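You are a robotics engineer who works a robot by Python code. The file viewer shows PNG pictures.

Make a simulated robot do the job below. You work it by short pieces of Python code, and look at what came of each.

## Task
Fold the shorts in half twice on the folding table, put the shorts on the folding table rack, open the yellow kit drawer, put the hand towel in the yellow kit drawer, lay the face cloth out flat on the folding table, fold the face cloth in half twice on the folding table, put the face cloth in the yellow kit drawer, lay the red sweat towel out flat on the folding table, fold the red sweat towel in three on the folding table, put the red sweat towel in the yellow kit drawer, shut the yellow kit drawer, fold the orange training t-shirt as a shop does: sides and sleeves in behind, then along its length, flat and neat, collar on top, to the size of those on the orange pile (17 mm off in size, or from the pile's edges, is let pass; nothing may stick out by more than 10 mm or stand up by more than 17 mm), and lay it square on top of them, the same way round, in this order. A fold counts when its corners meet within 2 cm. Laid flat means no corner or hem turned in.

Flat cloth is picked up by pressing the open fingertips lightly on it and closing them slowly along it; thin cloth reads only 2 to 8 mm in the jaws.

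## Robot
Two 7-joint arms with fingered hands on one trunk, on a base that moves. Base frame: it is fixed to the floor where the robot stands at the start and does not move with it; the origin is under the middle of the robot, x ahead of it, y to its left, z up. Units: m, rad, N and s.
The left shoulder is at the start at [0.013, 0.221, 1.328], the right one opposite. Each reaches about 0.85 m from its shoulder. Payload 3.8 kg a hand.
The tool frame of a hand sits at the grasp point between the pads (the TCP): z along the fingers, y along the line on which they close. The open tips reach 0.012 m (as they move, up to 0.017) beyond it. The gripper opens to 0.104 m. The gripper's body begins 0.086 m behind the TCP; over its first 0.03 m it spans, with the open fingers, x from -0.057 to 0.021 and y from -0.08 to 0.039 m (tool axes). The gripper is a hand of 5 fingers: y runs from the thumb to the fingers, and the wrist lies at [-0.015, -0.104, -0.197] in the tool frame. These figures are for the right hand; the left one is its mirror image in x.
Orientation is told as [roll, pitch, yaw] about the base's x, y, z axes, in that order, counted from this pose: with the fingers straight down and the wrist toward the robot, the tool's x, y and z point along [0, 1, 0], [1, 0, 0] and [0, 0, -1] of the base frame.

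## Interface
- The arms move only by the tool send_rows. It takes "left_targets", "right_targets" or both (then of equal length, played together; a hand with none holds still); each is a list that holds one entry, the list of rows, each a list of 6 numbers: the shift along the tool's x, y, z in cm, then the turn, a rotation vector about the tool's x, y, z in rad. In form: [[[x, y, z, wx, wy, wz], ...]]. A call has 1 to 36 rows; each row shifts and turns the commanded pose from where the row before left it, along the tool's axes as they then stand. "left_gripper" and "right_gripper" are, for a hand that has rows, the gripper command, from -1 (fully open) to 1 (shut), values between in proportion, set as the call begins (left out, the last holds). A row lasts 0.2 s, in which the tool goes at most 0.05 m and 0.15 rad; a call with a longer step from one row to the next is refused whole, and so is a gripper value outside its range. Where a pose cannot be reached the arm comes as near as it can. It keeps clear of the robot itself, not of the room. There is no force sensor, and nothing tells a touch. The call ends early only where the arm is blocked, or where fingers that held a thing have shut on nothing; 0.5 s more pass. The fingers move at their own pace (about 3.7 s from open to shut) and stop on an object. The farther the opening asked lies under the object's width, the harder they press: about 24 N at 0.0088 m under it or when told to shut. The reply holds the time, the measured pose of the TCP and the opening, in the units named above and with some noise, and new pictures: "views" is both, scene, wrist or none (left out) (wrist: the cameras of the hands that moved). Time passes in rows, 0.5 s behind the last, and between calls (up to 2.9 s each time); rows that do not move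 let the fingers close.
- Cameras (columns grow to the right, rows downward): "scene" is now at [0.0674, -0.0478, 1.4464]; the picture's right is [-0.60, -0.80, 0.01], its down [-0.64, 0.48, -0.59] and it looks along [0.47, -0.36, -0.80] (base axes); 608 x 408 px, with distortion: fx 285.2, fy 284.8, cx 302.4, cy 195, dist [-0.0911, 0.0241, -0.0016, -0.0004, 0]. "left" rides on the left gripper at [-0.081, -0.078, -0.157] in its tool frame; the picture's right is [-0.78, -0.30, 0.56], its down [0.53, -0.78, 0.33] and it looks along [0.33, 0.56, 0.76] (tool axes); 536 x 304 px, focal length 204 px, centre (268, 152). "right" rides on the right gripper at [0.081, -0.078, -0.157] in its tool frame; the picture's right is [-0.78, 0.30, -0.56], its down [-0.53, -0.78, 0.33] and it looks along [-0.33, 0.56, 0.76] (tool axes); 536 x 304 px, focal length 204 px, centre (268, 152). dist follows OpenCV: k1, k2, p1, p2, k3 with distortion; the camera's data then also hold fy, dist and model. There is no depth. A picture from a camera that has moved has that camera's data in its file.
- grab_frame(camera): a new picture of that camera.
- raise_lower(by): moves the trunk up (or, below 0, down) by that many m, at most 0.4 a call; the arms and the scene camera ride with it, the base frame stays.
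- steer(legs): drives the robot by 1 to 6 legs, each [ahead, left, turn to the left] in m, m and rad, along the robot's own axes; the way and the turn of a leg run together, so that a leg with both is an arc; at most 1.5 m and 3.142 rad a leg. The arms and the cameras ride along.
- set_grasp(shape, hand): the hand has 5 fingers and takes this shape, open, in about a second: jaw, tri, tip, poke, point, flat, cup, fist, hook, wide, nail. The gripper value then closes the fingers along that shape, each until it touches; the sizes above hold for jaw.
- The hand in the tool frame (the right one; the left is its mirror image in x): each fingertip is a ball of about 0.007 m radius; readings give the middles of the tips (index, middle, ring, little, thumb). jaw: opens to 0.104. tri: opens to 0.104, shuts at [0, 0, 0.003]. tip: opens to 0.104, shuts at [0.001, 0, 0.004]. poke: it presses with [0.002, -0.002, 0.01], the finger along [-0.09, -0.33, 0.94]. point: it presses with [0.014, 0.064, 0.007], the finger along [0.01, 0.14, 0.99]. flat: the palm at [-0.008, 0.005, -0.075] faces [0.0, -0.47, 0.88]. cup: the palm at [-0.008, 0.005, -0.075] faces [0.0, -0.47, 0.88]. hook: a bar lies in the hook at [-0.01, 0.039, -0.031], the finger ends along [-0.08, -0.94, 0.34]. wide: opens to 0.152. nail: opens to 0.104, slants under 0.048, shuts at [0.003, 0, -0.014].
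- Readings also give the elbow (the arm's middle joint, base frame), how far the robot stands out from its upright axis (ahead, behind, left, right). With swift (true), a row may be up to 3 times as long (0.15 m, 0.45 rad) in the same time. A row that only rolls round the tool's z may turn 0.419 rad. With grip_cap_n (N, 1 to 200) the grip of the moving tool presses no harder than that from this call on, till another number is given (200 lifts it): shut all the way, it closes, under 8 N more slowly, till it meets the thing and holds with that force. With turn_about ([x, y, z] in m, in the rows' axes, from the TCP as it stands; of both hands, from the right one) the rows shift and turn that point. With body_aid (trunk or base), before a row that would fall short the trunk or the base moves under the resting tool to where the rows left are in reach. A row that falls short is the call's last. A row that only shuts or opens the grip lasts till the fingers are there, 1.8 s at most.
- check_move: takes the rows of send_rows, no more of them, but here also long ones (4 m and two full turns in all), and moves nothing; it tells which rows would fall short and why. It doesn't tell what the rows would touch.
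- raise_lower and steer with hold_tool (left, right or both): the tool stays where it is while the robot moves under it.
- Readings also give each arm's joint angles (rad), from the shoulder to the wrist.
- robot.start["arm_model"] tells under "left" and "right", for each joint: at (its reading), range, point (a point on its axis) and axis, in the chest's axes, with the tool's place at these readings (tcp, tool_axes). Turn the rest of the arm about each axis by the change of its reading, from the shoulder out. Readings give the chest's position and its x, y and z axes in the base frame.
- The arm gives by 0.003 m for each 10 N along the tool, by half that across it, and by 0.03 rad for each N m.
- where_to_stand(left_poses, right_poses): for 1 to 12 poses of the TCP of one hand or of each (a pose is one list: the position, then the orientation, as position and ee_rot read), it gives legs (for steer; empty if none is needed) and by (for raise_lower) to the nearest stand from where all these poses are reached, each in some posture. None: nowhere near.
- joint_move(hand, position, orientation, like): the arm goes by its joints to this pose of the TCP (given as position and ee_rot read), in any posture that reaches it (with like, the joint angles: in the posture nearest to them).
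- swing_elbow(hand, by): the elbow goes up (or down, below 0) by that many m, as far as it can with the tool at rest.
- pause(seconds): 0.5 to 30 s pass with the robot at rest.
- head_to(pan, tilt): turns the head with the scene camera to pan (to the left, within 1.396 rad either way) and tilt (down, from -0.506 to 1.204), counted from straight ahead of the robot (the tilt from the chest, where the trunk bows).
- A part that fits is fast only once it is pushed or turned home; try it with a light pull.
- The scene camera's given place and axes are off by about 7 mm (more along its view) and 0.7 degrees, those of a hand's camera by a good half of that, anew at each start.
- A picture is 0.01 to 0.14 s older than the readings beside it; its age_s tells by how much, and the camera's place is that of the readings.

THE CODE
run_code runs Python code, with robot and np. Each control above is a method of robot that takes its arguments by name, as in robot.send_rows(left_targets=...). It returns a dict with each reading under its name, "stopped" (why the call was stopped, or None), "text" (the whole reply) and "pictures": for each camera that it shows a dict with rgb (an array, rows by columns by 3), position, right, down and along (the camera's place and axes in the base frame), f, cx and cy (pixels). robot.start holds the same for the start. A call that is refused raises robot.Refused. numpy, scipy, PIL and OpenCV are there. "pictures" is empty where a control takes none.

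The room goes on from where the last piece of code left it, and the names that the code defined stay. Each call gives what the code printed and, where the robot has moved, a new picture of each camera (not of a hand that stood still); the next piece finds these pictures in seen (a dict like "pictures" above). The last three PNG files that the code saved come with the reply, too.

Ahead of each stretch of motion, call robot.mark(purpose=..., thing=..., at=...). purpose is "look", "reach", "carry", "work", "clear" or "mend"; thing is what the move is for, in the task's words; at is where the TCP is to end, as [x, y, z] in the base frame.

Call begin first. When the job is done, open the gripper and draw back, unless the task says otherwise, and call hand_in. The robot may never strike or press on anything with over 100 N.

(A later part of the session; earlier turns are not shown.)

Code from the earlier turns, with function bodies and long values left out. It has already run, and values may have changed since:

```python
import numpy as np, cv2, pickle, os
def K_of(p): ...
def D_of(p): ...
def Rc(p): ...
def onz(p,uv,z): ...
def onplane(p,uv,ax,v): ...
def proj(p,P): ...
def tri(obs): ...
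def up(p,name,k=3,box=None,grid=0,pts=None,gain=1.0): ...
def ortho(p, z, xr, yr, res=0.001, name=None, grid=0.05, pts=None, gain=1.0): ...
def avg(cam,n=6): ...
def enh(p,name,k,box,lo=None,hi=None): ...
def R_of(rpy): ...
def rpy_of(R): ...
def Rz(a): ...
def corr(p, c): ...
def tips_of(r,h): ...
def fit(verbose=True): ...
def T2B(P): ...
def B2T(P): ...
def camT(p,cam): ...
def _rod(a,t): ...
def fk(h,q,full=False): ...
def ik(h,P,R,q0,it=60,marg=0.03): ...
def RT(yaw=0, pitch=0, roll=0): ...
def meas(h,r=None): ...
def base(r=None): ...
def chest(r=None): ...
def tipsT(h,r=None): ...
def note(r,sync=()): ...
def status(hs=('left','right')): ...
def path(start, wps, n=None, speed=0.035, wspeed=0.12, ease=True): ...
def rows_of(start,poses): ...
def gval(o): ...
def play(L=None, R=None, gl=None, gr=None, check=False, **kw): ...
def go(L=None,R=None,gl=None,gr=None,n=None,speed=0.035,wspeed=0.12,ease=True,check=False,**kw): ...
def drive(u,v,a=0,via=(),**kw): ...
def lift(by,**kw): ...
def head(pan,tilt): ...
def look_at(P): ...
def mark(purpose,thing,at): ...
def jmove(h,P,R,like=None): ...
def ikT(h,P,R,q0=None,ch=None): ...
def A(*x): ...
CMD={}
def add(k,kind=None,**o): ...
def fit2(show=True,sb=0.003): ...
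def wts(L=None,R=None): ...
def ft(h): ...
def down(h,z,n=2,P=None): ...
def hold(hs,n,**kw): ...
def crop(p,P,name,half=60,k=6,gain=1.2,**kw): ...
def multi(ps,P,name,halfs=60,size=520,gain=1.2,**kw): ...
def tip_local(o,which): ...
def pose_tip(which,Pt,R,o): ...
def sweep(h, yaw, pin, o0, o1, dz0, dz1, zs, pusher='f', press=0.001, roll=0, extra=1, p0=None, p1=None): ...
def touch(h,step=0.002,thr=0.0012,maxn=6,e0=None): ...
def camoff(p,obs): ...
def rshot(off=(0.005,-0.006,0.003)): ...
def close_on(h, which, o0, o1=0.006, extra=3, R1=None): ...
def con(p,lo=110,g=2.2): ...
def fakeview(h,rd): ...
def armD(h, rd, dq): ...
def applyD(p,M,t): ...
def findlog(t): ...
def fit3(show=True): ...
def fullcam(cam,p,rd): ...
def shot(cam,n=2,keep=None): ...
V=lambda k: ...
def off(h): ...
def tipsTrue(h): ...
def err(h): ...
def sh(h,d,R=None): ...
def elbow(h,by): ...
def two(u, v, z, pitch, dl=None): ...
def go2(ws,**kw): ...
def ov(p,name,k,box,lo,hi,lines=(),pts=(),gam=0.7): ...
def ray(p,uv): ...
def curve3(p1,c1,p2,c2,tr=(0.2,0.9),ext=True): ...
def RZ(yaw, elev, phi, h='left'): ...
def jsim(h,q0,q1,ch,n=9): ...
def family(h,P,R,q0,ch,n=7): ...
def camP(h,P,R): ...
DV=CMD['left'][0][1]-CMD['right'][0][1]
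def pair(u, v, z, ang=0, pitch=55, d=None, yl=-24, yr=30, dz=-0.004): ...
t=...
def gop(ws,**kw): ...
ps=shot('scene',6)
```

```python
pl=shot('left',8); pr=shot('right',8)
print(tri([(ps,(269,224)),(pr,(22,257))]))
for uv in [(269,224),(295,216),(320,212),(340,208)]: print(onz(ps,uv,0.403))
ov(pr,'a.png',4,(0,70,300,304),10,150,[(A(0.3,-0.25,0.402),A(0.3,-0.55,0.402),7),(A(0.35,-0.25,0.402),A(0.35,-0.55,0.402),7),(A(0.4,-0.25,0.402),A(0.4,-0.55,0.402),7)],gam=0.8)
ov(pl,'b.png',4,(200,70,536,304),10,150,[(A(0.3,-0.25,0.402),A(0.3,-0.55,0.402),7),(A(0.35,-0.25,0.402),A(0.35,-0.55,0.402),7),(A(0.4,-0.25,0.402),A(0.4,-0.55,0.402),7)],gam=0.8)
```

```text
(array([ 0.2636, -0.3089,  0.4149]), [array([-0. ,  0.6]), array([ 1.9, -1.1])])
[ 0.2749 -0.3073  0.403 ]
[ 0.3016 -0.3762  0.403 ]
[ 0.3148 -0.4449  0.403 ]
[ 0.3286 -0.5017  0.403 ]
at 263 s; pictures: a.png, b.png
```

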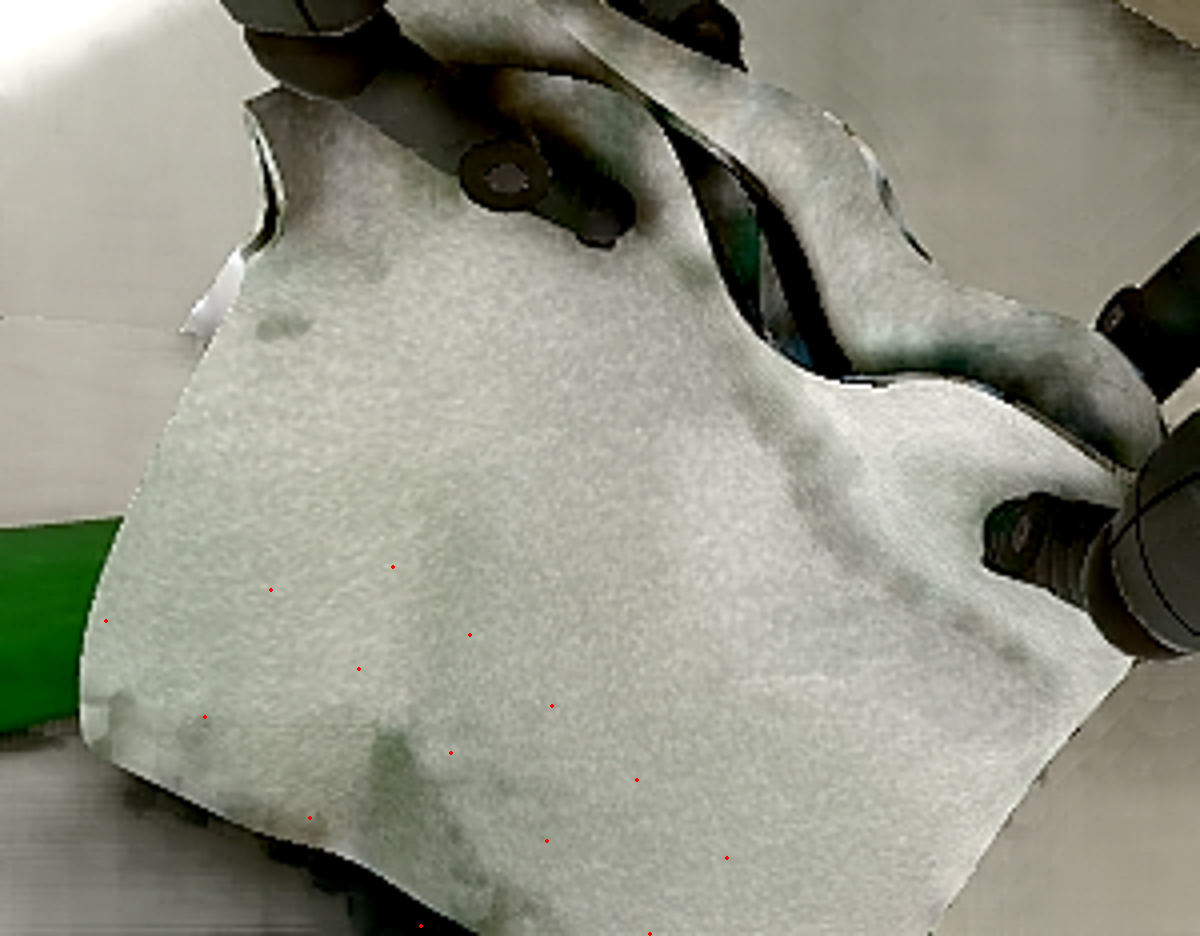

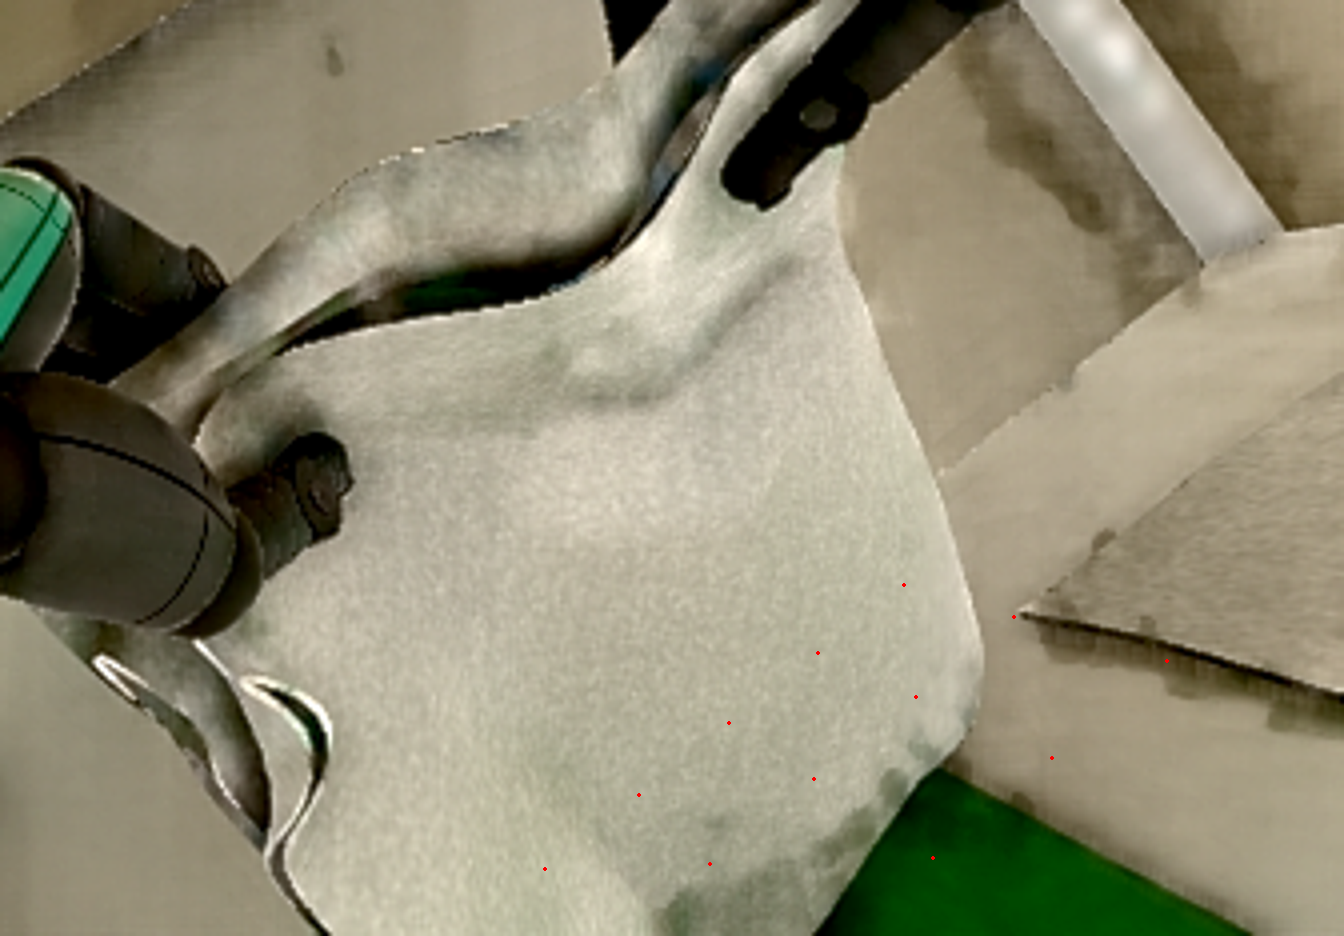

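```python
ws=[(0.20,-0.42,0.575,0,55),(0.145,-0.42,0.50,0,53),(0.105,-0.42,0.436,0,50,dict(dz=-0.007))]
gop(ws,n=14); status(); print(tipsT('left')[4],tipsT('right')[4])
ps=shot('scene',6); pl=shot('left',6); pr=shot('right',6)
up(ps,'a.png',5,(200,170,420,340),gain=1.3,grid=20); up(pl,'b.png',2,gain=1.5); up(pr,'c.png',2,gain=1.5)
```

```text
t 266.2 base [-0.5127 -0.3853  0.0035] chest [-0.4001 -0.3849  0.9015] trunk [-0.009, 0.448] out [0.66, 0.35, 0.33, 0.48]
  left [ 0.105  -0.3541  0.4305] err [-0.0415 -0.4141  1.5   ] mm [ 0.001 -0.004 -0.002] open 0.0294 q [0.358, 0.033, -0.29, 1.477, -0.583, 0.246, 0.545] elb [-0.3854 -0.1629  0.5889]
  right [ 0.1037 -0.4863  0.4361] err [-1.2915  0.0173  0.1   ] mm [ 0.004 -0.001  0.001] open 0.0 q [0.77, 0.747, -1.049, 1.517, 1.168, 0.508, -0.426] elb [-0.2906 -0.7848  0.6611]
[ 0.0984 -0.3616  0.4282] [ 0.0968 -0.4892  0.4212]
at 266 s; pictures: scene, right, left, a.png, b.png, c.png
```

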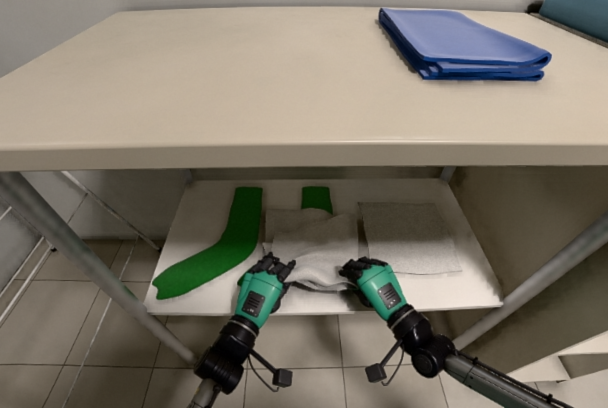

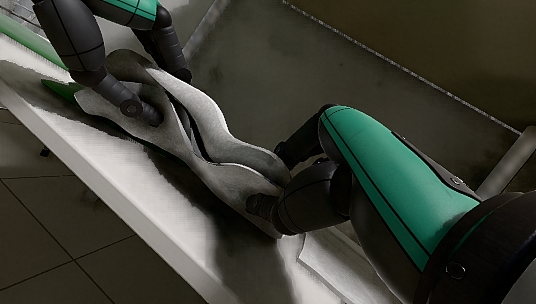

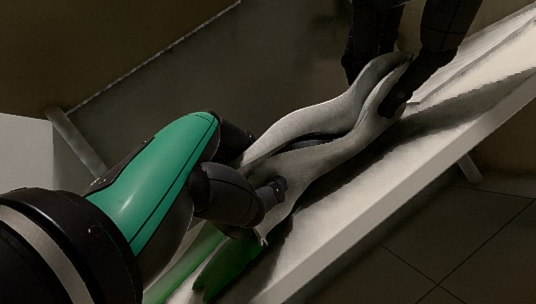

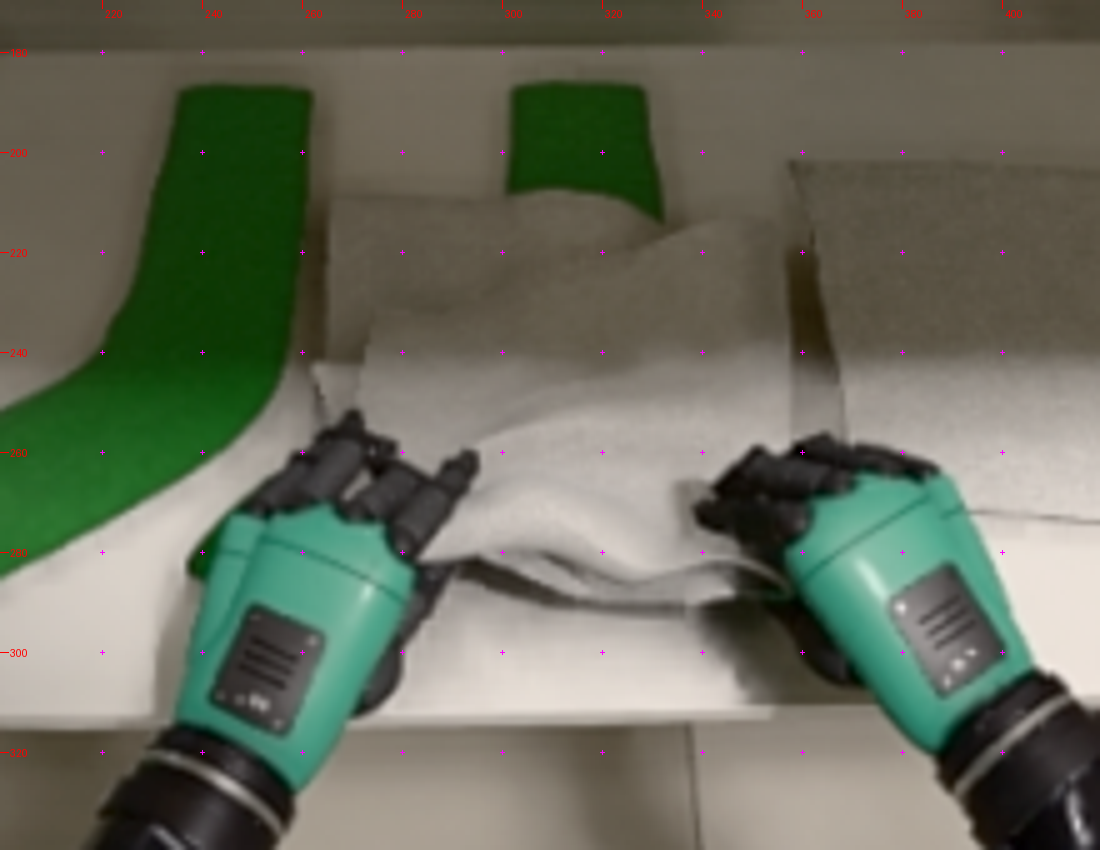

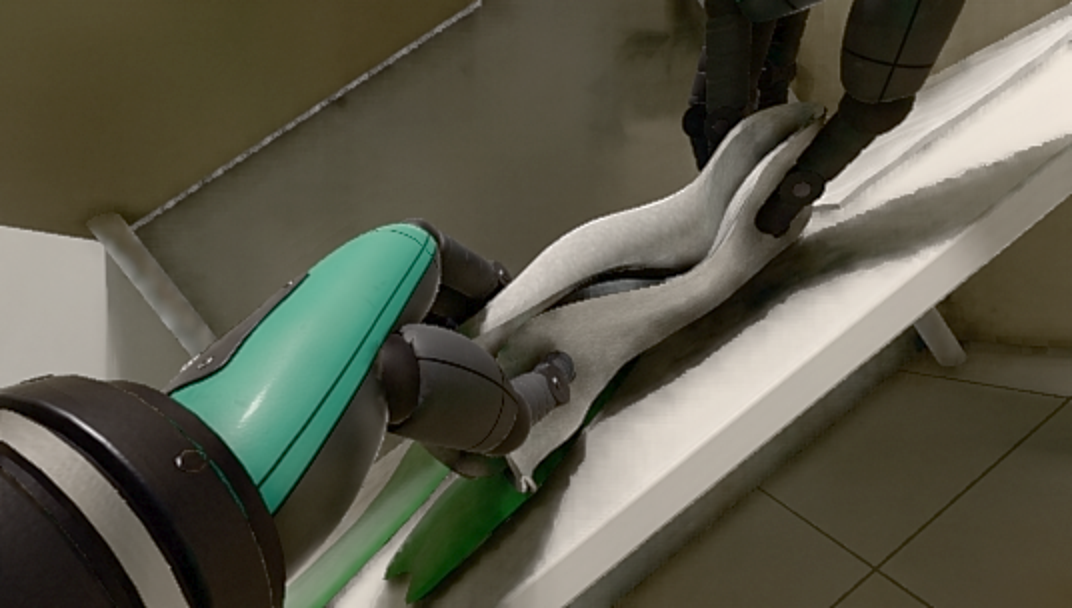

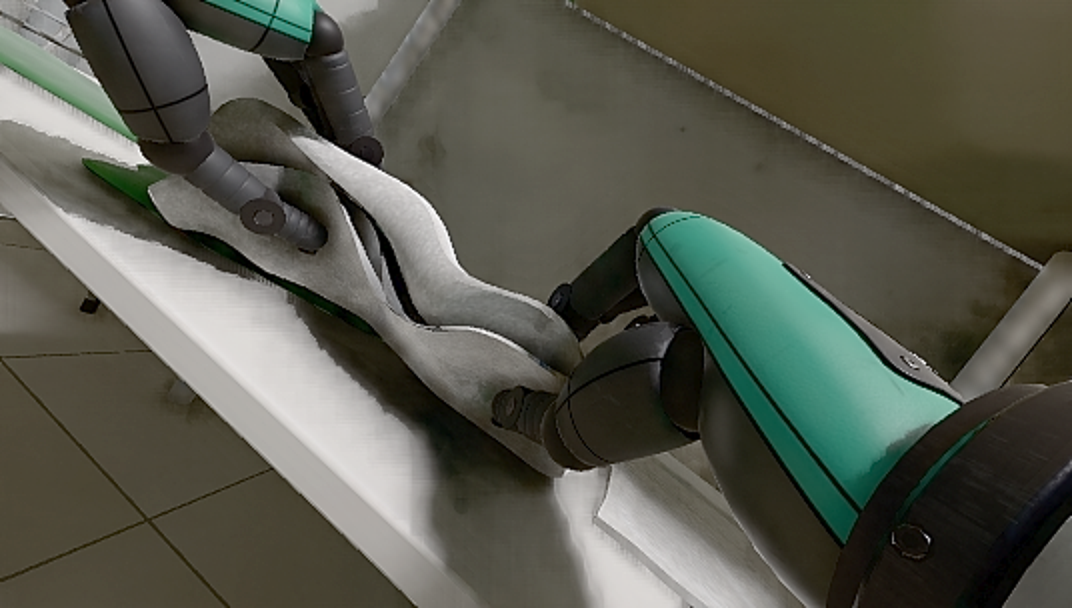

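```python
Pl,Rl=CMD['left']; Pr,Rr=CMD['right']
go(L=[(Pl+A(-0.008,0.007,0.0),Rl)],R=[(Pr+A(-0.006,0,-0.003),Rr)],n=3)
mark('clear','shorts',A(0.0,-0.33,0.47))
Pl,Rl=CMD['left']; Pr,Rr=CMD['right']
go(L=[(Pl+A(0,0,0.006),Rl)],R=[(Pr+A(0,0,0.003),Rr)],gl=gval(0.04),gr=gval(0.035),n=8,ease=False)
print(tipsT('left'),tipsT('right'))
Pl,Rl=CMD['left']; Pr,Rr=CMD['right']
go(L=[(Pl+A(-0.055,0.018,0.003),Rl),(Pl+A(-0.10,0.035,0.04),Rl)],R=[(Pr+A(-0.06,-0.005,0.003),Rr),(Pr+A(-0.10,-0.02,0.04),Rr)],n=10)
status()
ps=shot('scene',8); pl=shot('left',6); pr=shot('right',6)
ortho(ps,0.41,(0.0,0.45),(-0.62,-0.18),0.0005,'a.png',0.05,gain=1.3); up(pl,'b.png',2,gain=1.5); up(pr,'c.png',2,gain=1.5)
```

```text
[[ 0.1127 -0.3614  0.4535]
 [ 0.1205 -0.3452  0.4526]
 [ 0.1238 -0.3279  0.4561]
 [ 0.1228 -0.3121  0.4646]
 [ 0.083  -0.3405  0.4117]] [[ 0.1122 -0.4712  0.4513]
 [ 0.1212 -0.4863  0.4523]
 [ 0.1269 -0.5021  0.4552]
 [ 0.1261 -0.5174  0.4647]
 [ 0.0855 -0.4925  0.4142]]
t 273.0 base [-0.5127 -0.3853  0.0035] chest [-0.3998 -0.3849  0.9015] trunk [-0.009, 0.448] out [0.55, 0.35, 0.33, 0.53]
  left [-0.0034 -0.3117  0.4758] err [-0.4181 -0.0104  0.8   ] mm [0.001 0.001 0.001] open 0.0406 q [-0.044, 0.199, -0.258, 1.944, -0.548, 0.195, 0.559] elb [-0.4958 -0.1143  0.623 ]
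  right [-0.0007 -0.5059  0.4757] err [ 0.2747  0.4535 -0.3   ] mm [-0.002 -0.002 -0.001] open 0.0342 q [0.454, 1.009, -0.944, 1.929, 1.321, 0.604, -0.67] elb [-0.3562 -0.8405  0.705 ]
at 273 s; pictures: scene, right, left, a.png, b.png, c.png
```

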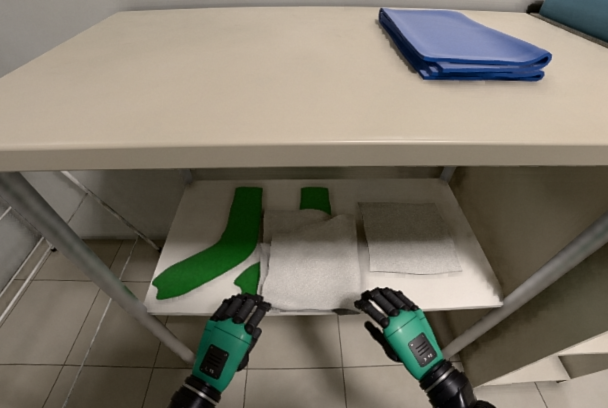

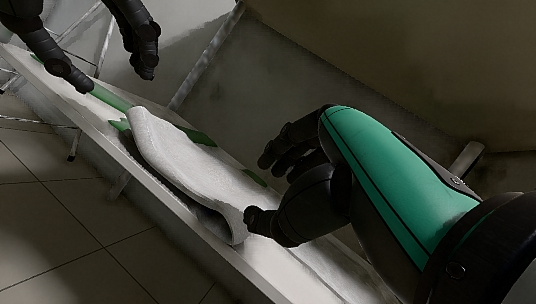

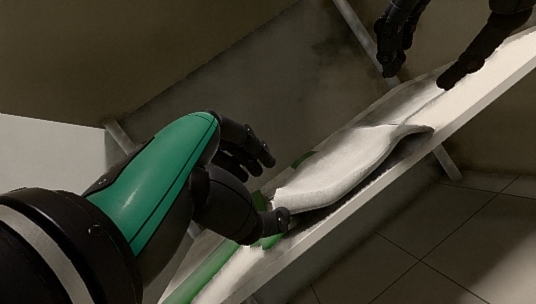

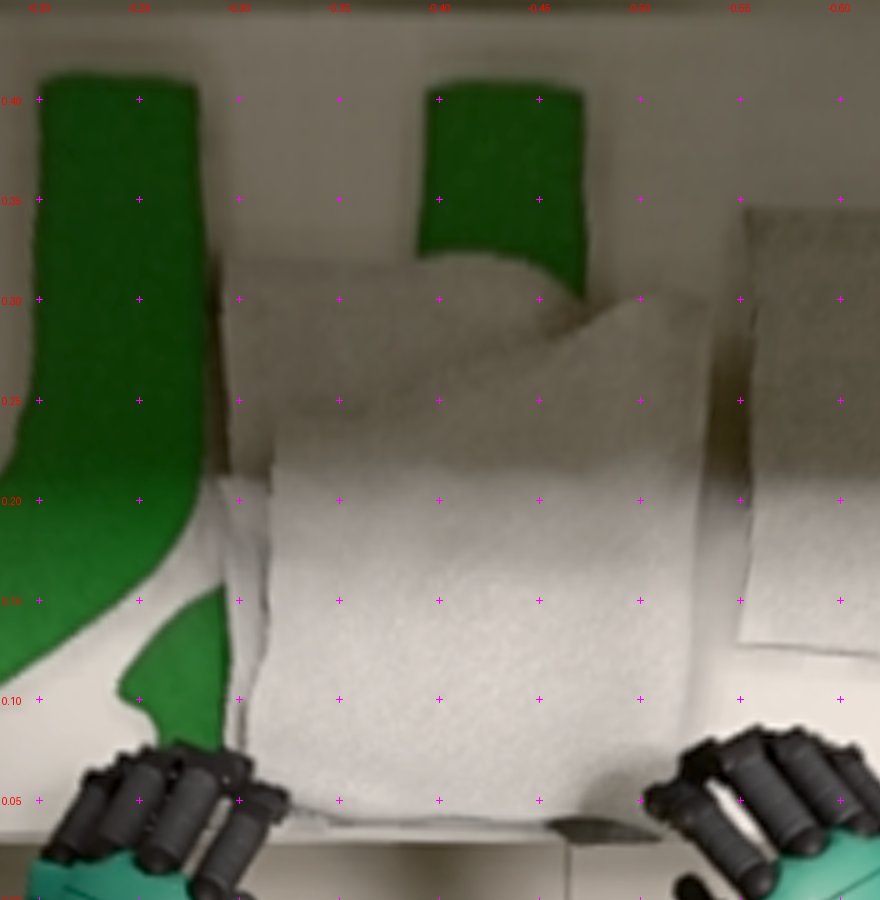

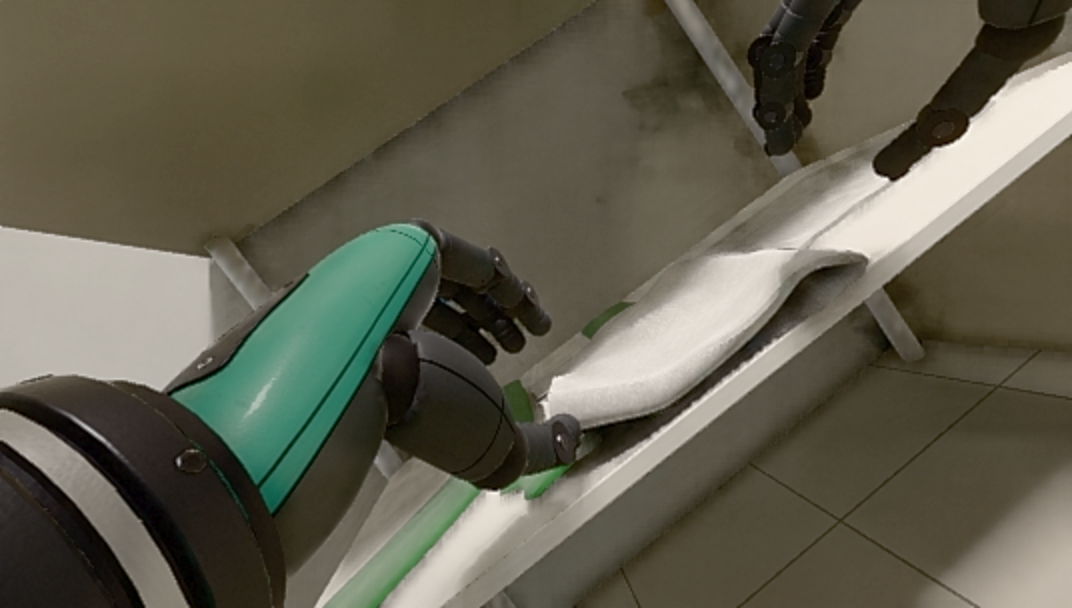

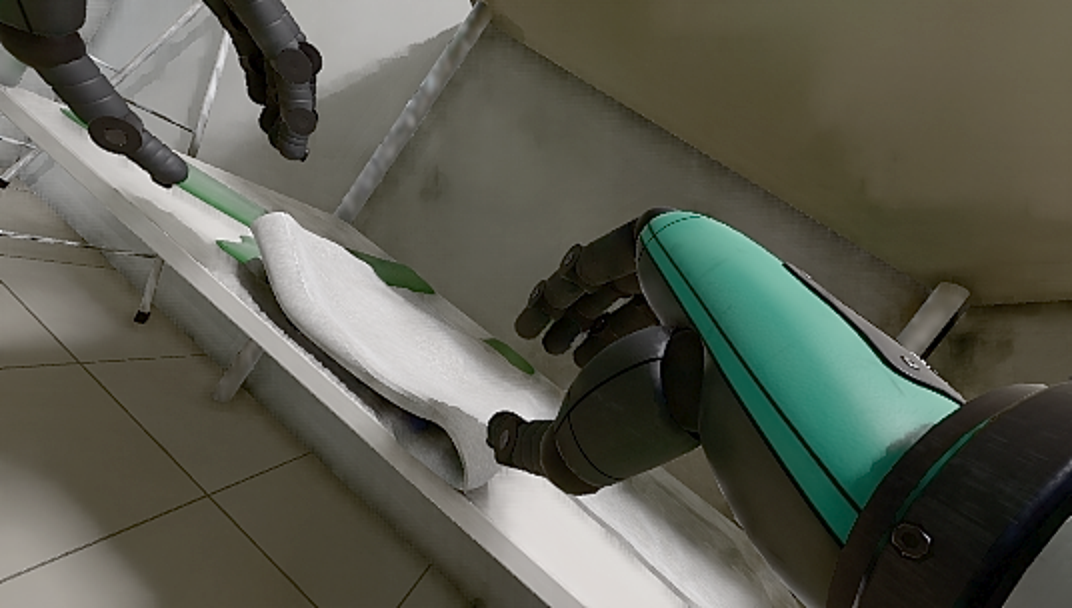

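```python
pl=shot('left',12); pr=shot('right',12); ps=shot('scene',12)
ov(pr,'a.png',8,(95,90,255,220),10,230,[(A(0.035,-0.25,0.40),A(0.035,-0.55,0.40),7),(A(0.10,-0.25,0.402),A(0.10,-0.55,0.402),7)],gam=0.8)
ov(pl,'b.png',7,(240,110,420,260),10,250,[(A(0.035,-0.25,0.40),A(0.035,-0.55,0.40),7)],gam=0.9)
up(ps,'c.png',9,(235,200,365,320),grid=10,gain=1.1)
```

```text
at 273 s; pictures: a.png, b.png, c.png
```

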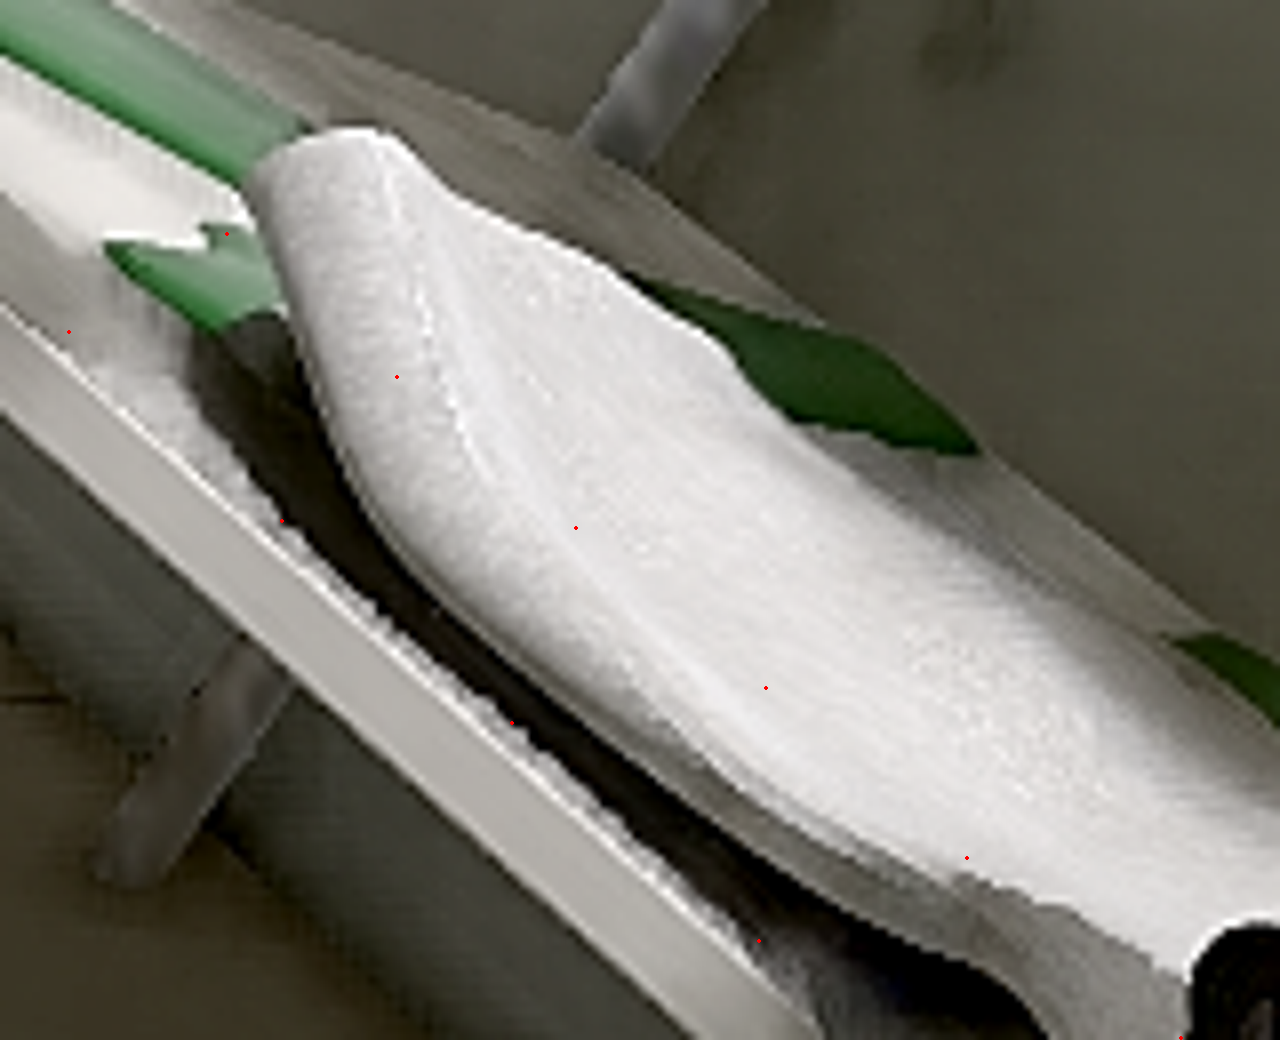

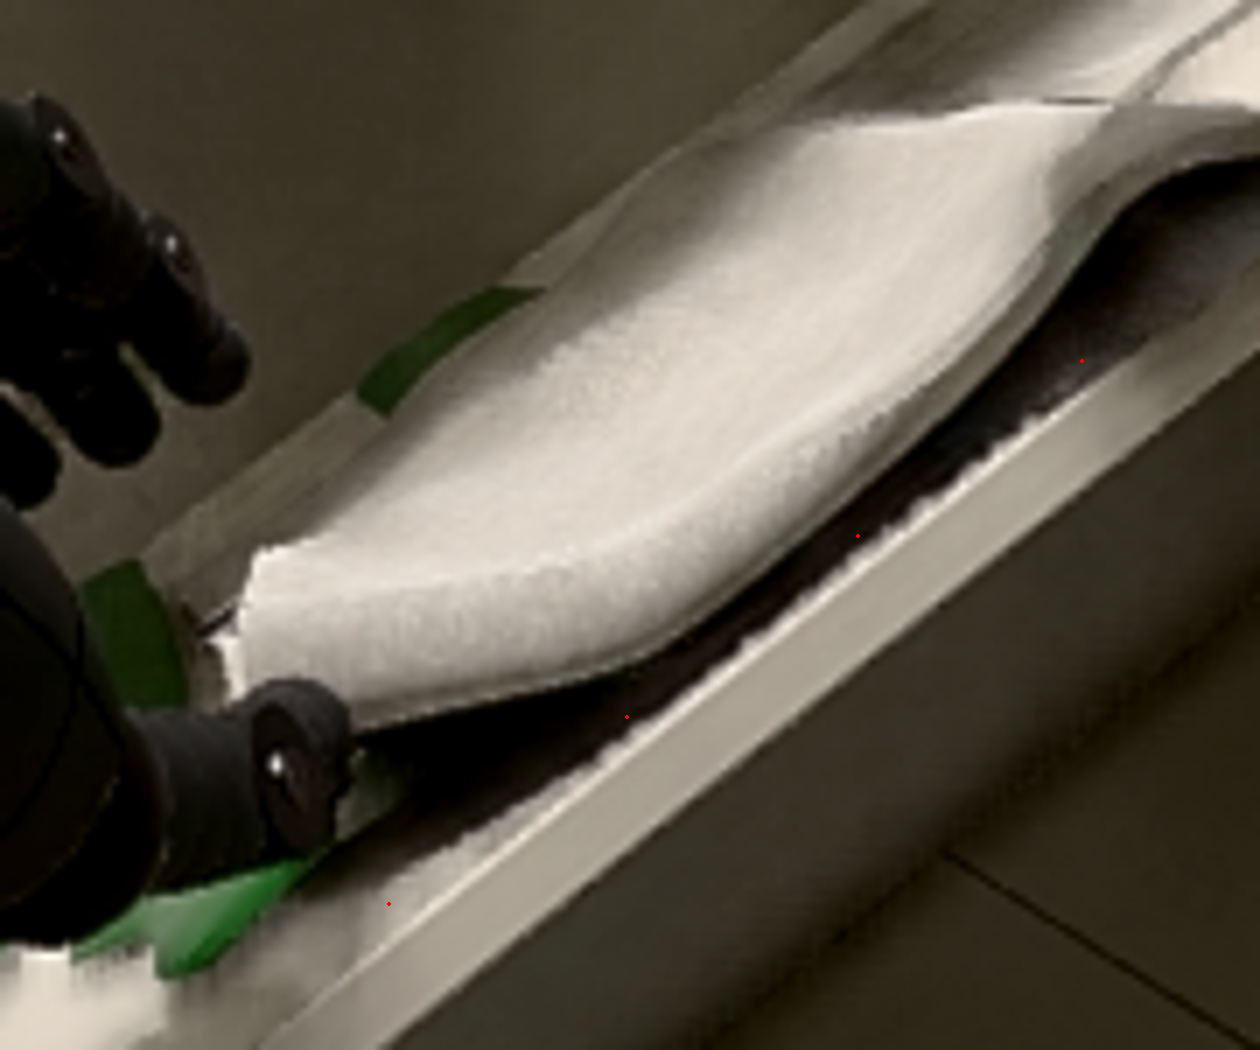

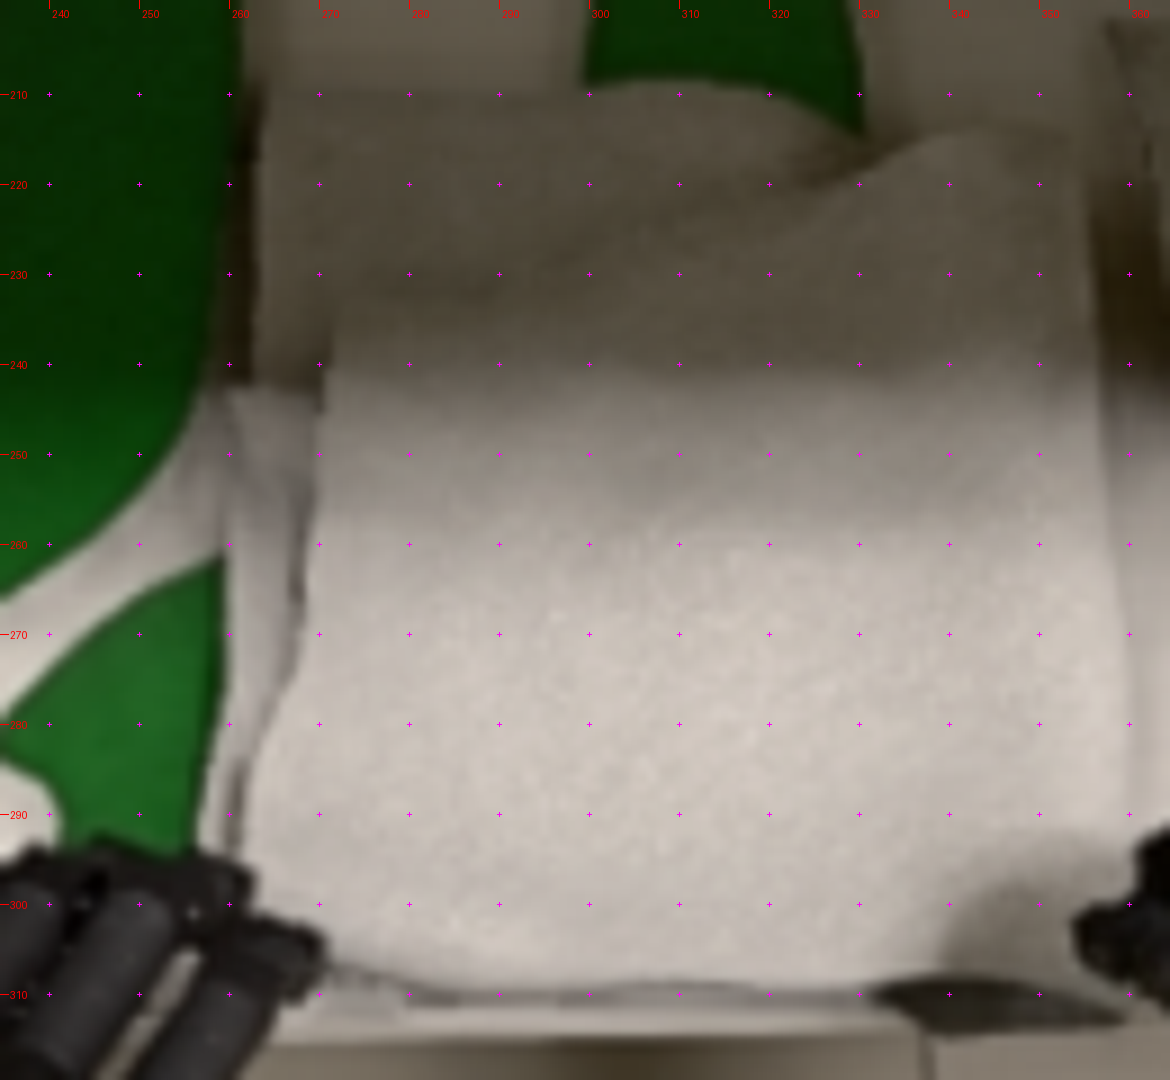

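```python
print([np.round(tip_local(o,w),4) for o in (0.06,0.03) for w in 'ft'])
R=RT(-55,0); P=A(0.185,-0.328,0.455)
mark('work','shorts',A(0.185,-0.328,0.42))
wp=[(A(0.07,-0.32,0.50),RT(-40,28)),(P,R)]
t=go(L=wp,check=True)
if 'every row' in t:
    go(L=wp,gl=gval(0.06),n=12); status(['left']); print(tipsT('left'))
    ps=shot('scene',6); pl=shot('left',10); pr=shot('right',8)
    up(pl,'a.png',4,(180,60,460,304),gain=1.3,grid=20); ortho(pl,0.412,(0.02,0.34),(-0.46,-0.24),0.0003,'b.png',0.02,gain=1.3); up(pr,'c.png',5,(90,60,330,250),gain=1.3)
```

```text
[array([0.   , 0.038, 0.004]), array([ 0.    , -0.038 ,  0.0025]), array([0.   , 0.023, 0.004]), array([ 0.    , -0.023 ,  0.0025])]
check: every row is in reach
left fingertips at the last pose, as now bent (base frame): [[0.646, -0.235, 0.451], [0.658, -0.223, 0.451], [0.67, -0.211, 0.455], [0.682, -0.201, 0.467], [0.612, -0.191, 0.452]]
t 275.8 base [-0.5127 -0.3853  0.0035] chest [-0.3997 -0.3848  0.9015] trunk [-0.009, 0.448] out [0.77, 0.35, 0.39, 0.53]
  left [ 0.1852 -0.3284  0.4548] err [ 0.1757 -0.4347 -0.2   ] mm [-0.003  0.004  0.   ] open 0.0584 q [1.693, 0.456, -1.628, 1.108, 1.632, -0.6, -0.447] elb [-0.1142 -0.0603  0.7741]
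[[ 0.2014 -0.3622  0.4508]
 [ 0.2151 -0.3529  0.4504]
 [ 0.2292 -0.344   0.4549]
 [ 0.2415 -0.3366  0.4664]
 [ 0.1636 -0.2974  0.4518]]
at 276 s; pictures: scene, left, a.png, b.png, c.png
```

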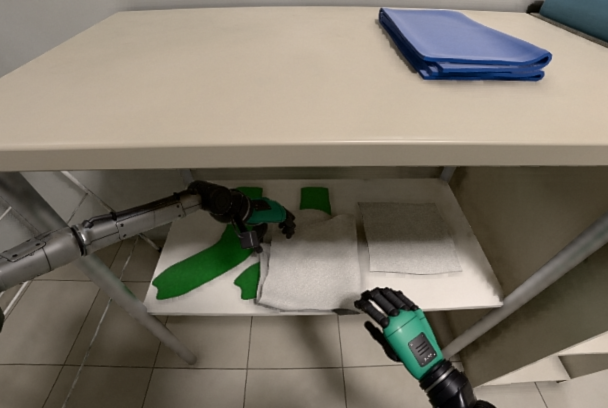

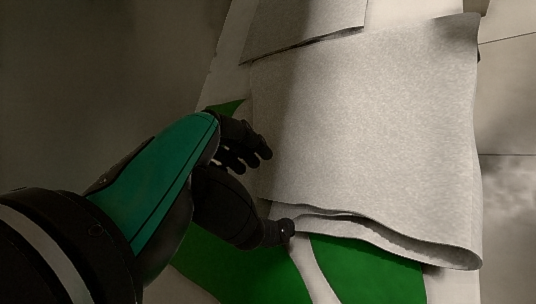

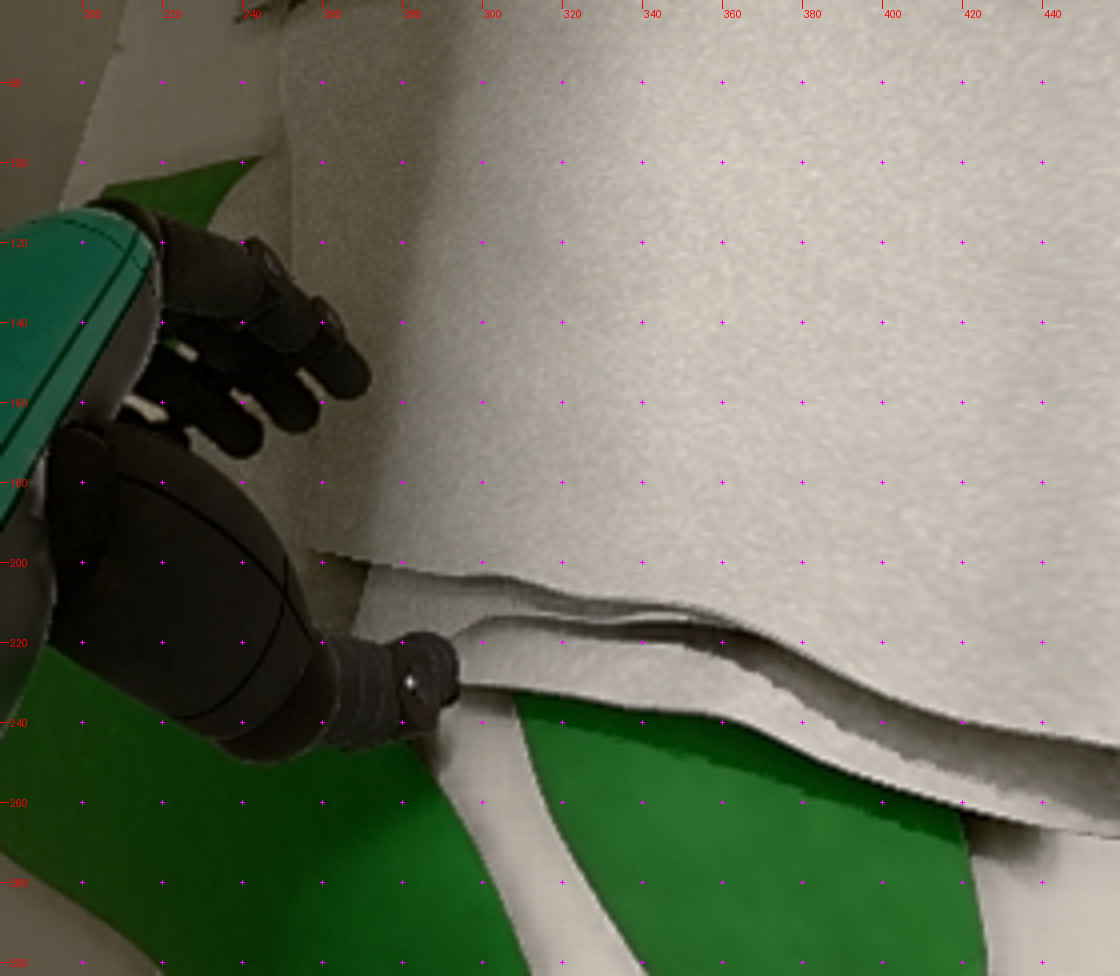

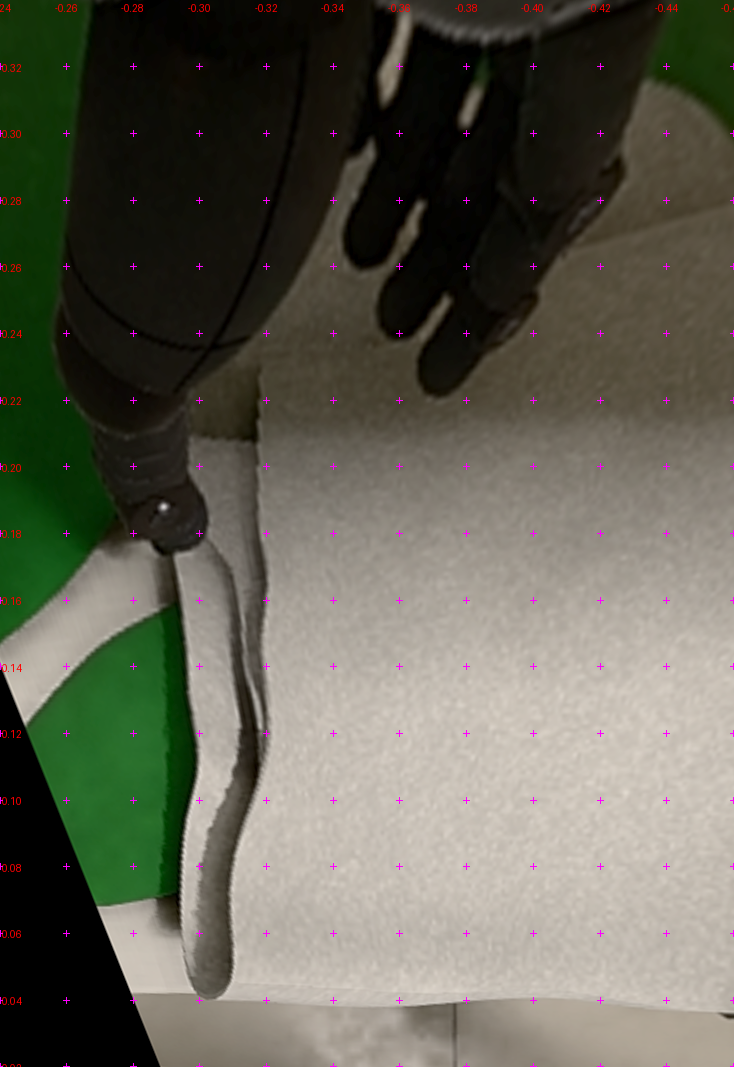

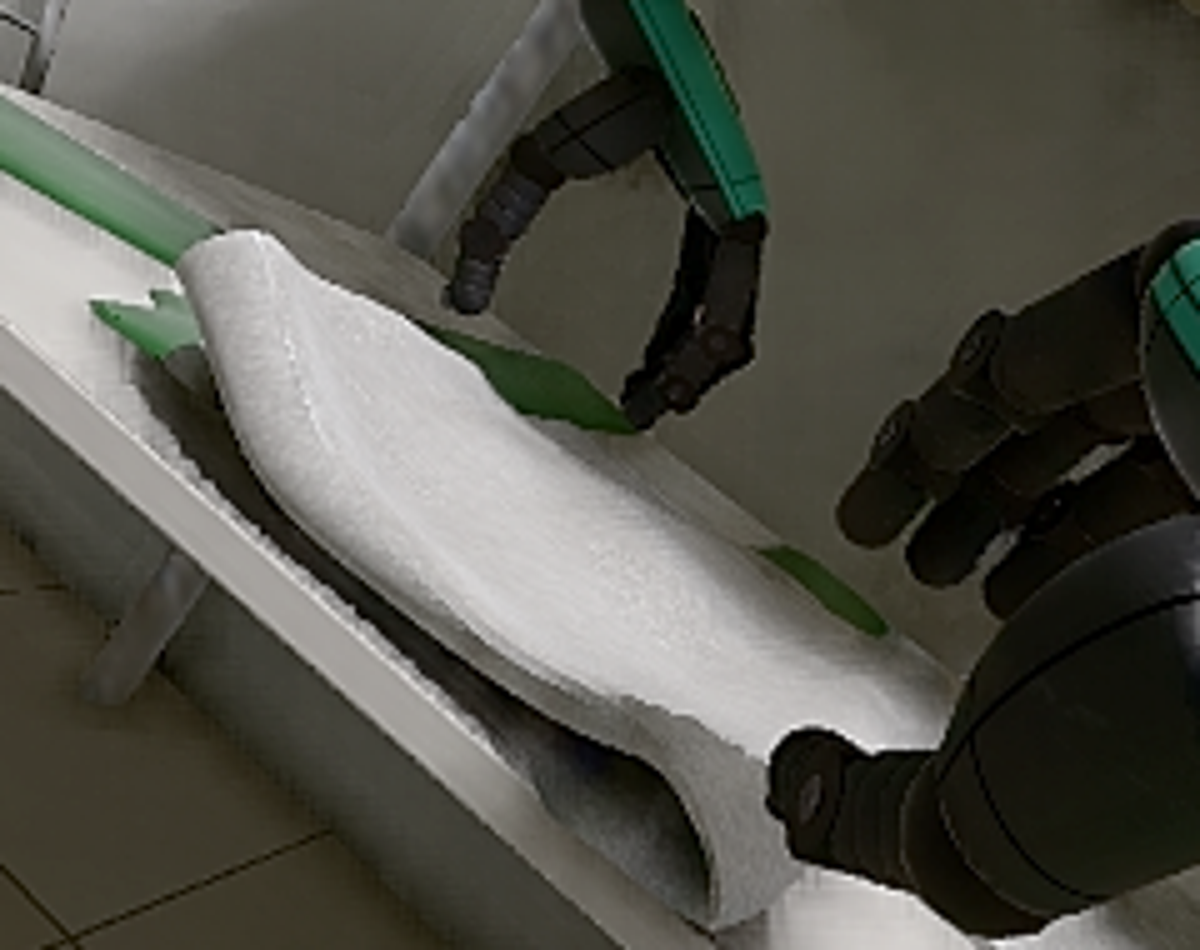

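```python
print(pl['position'],pr['position'])
for uv in [(123,131),(130,129),(127,138)]: print(onz(pr,uv,0.408))
print('corner',tri([(pl,(482,262)),(pr,(126,112))]))
pr=shot('right',24)
ov(pr,'a.png',12,(100,100,200,200),15,90,[(A(0.035,-0.25,0.40),A(0.035,-0.55,0.40),7),(A(0.06,-0.25,0.402),A(0.06,-0.55,0.402),7),(A(0.10,-0.25,0.402),A(0.10,-0.55,0.402),7)],gam=0.8)
up(pl,'b.png',7,(380,190,520,304),gain=1.1,grid=20)
```

```text
[ 0.0743 -0.3077  0.6109] [-0.1782 -0.5239  0.515 ]
[ 0.054  -0.3058  0.408 ]
[ 0.0735 -0.2952  0.408 ]
[ 0.0463 -0.3237  0.408 ]
corner (array([ 0.0439, -0.3036,  0.4343]), [array([0.5, 0.4]), array([0.2, 0.1])])
at 276 s; pictures: a.png, b.png
```

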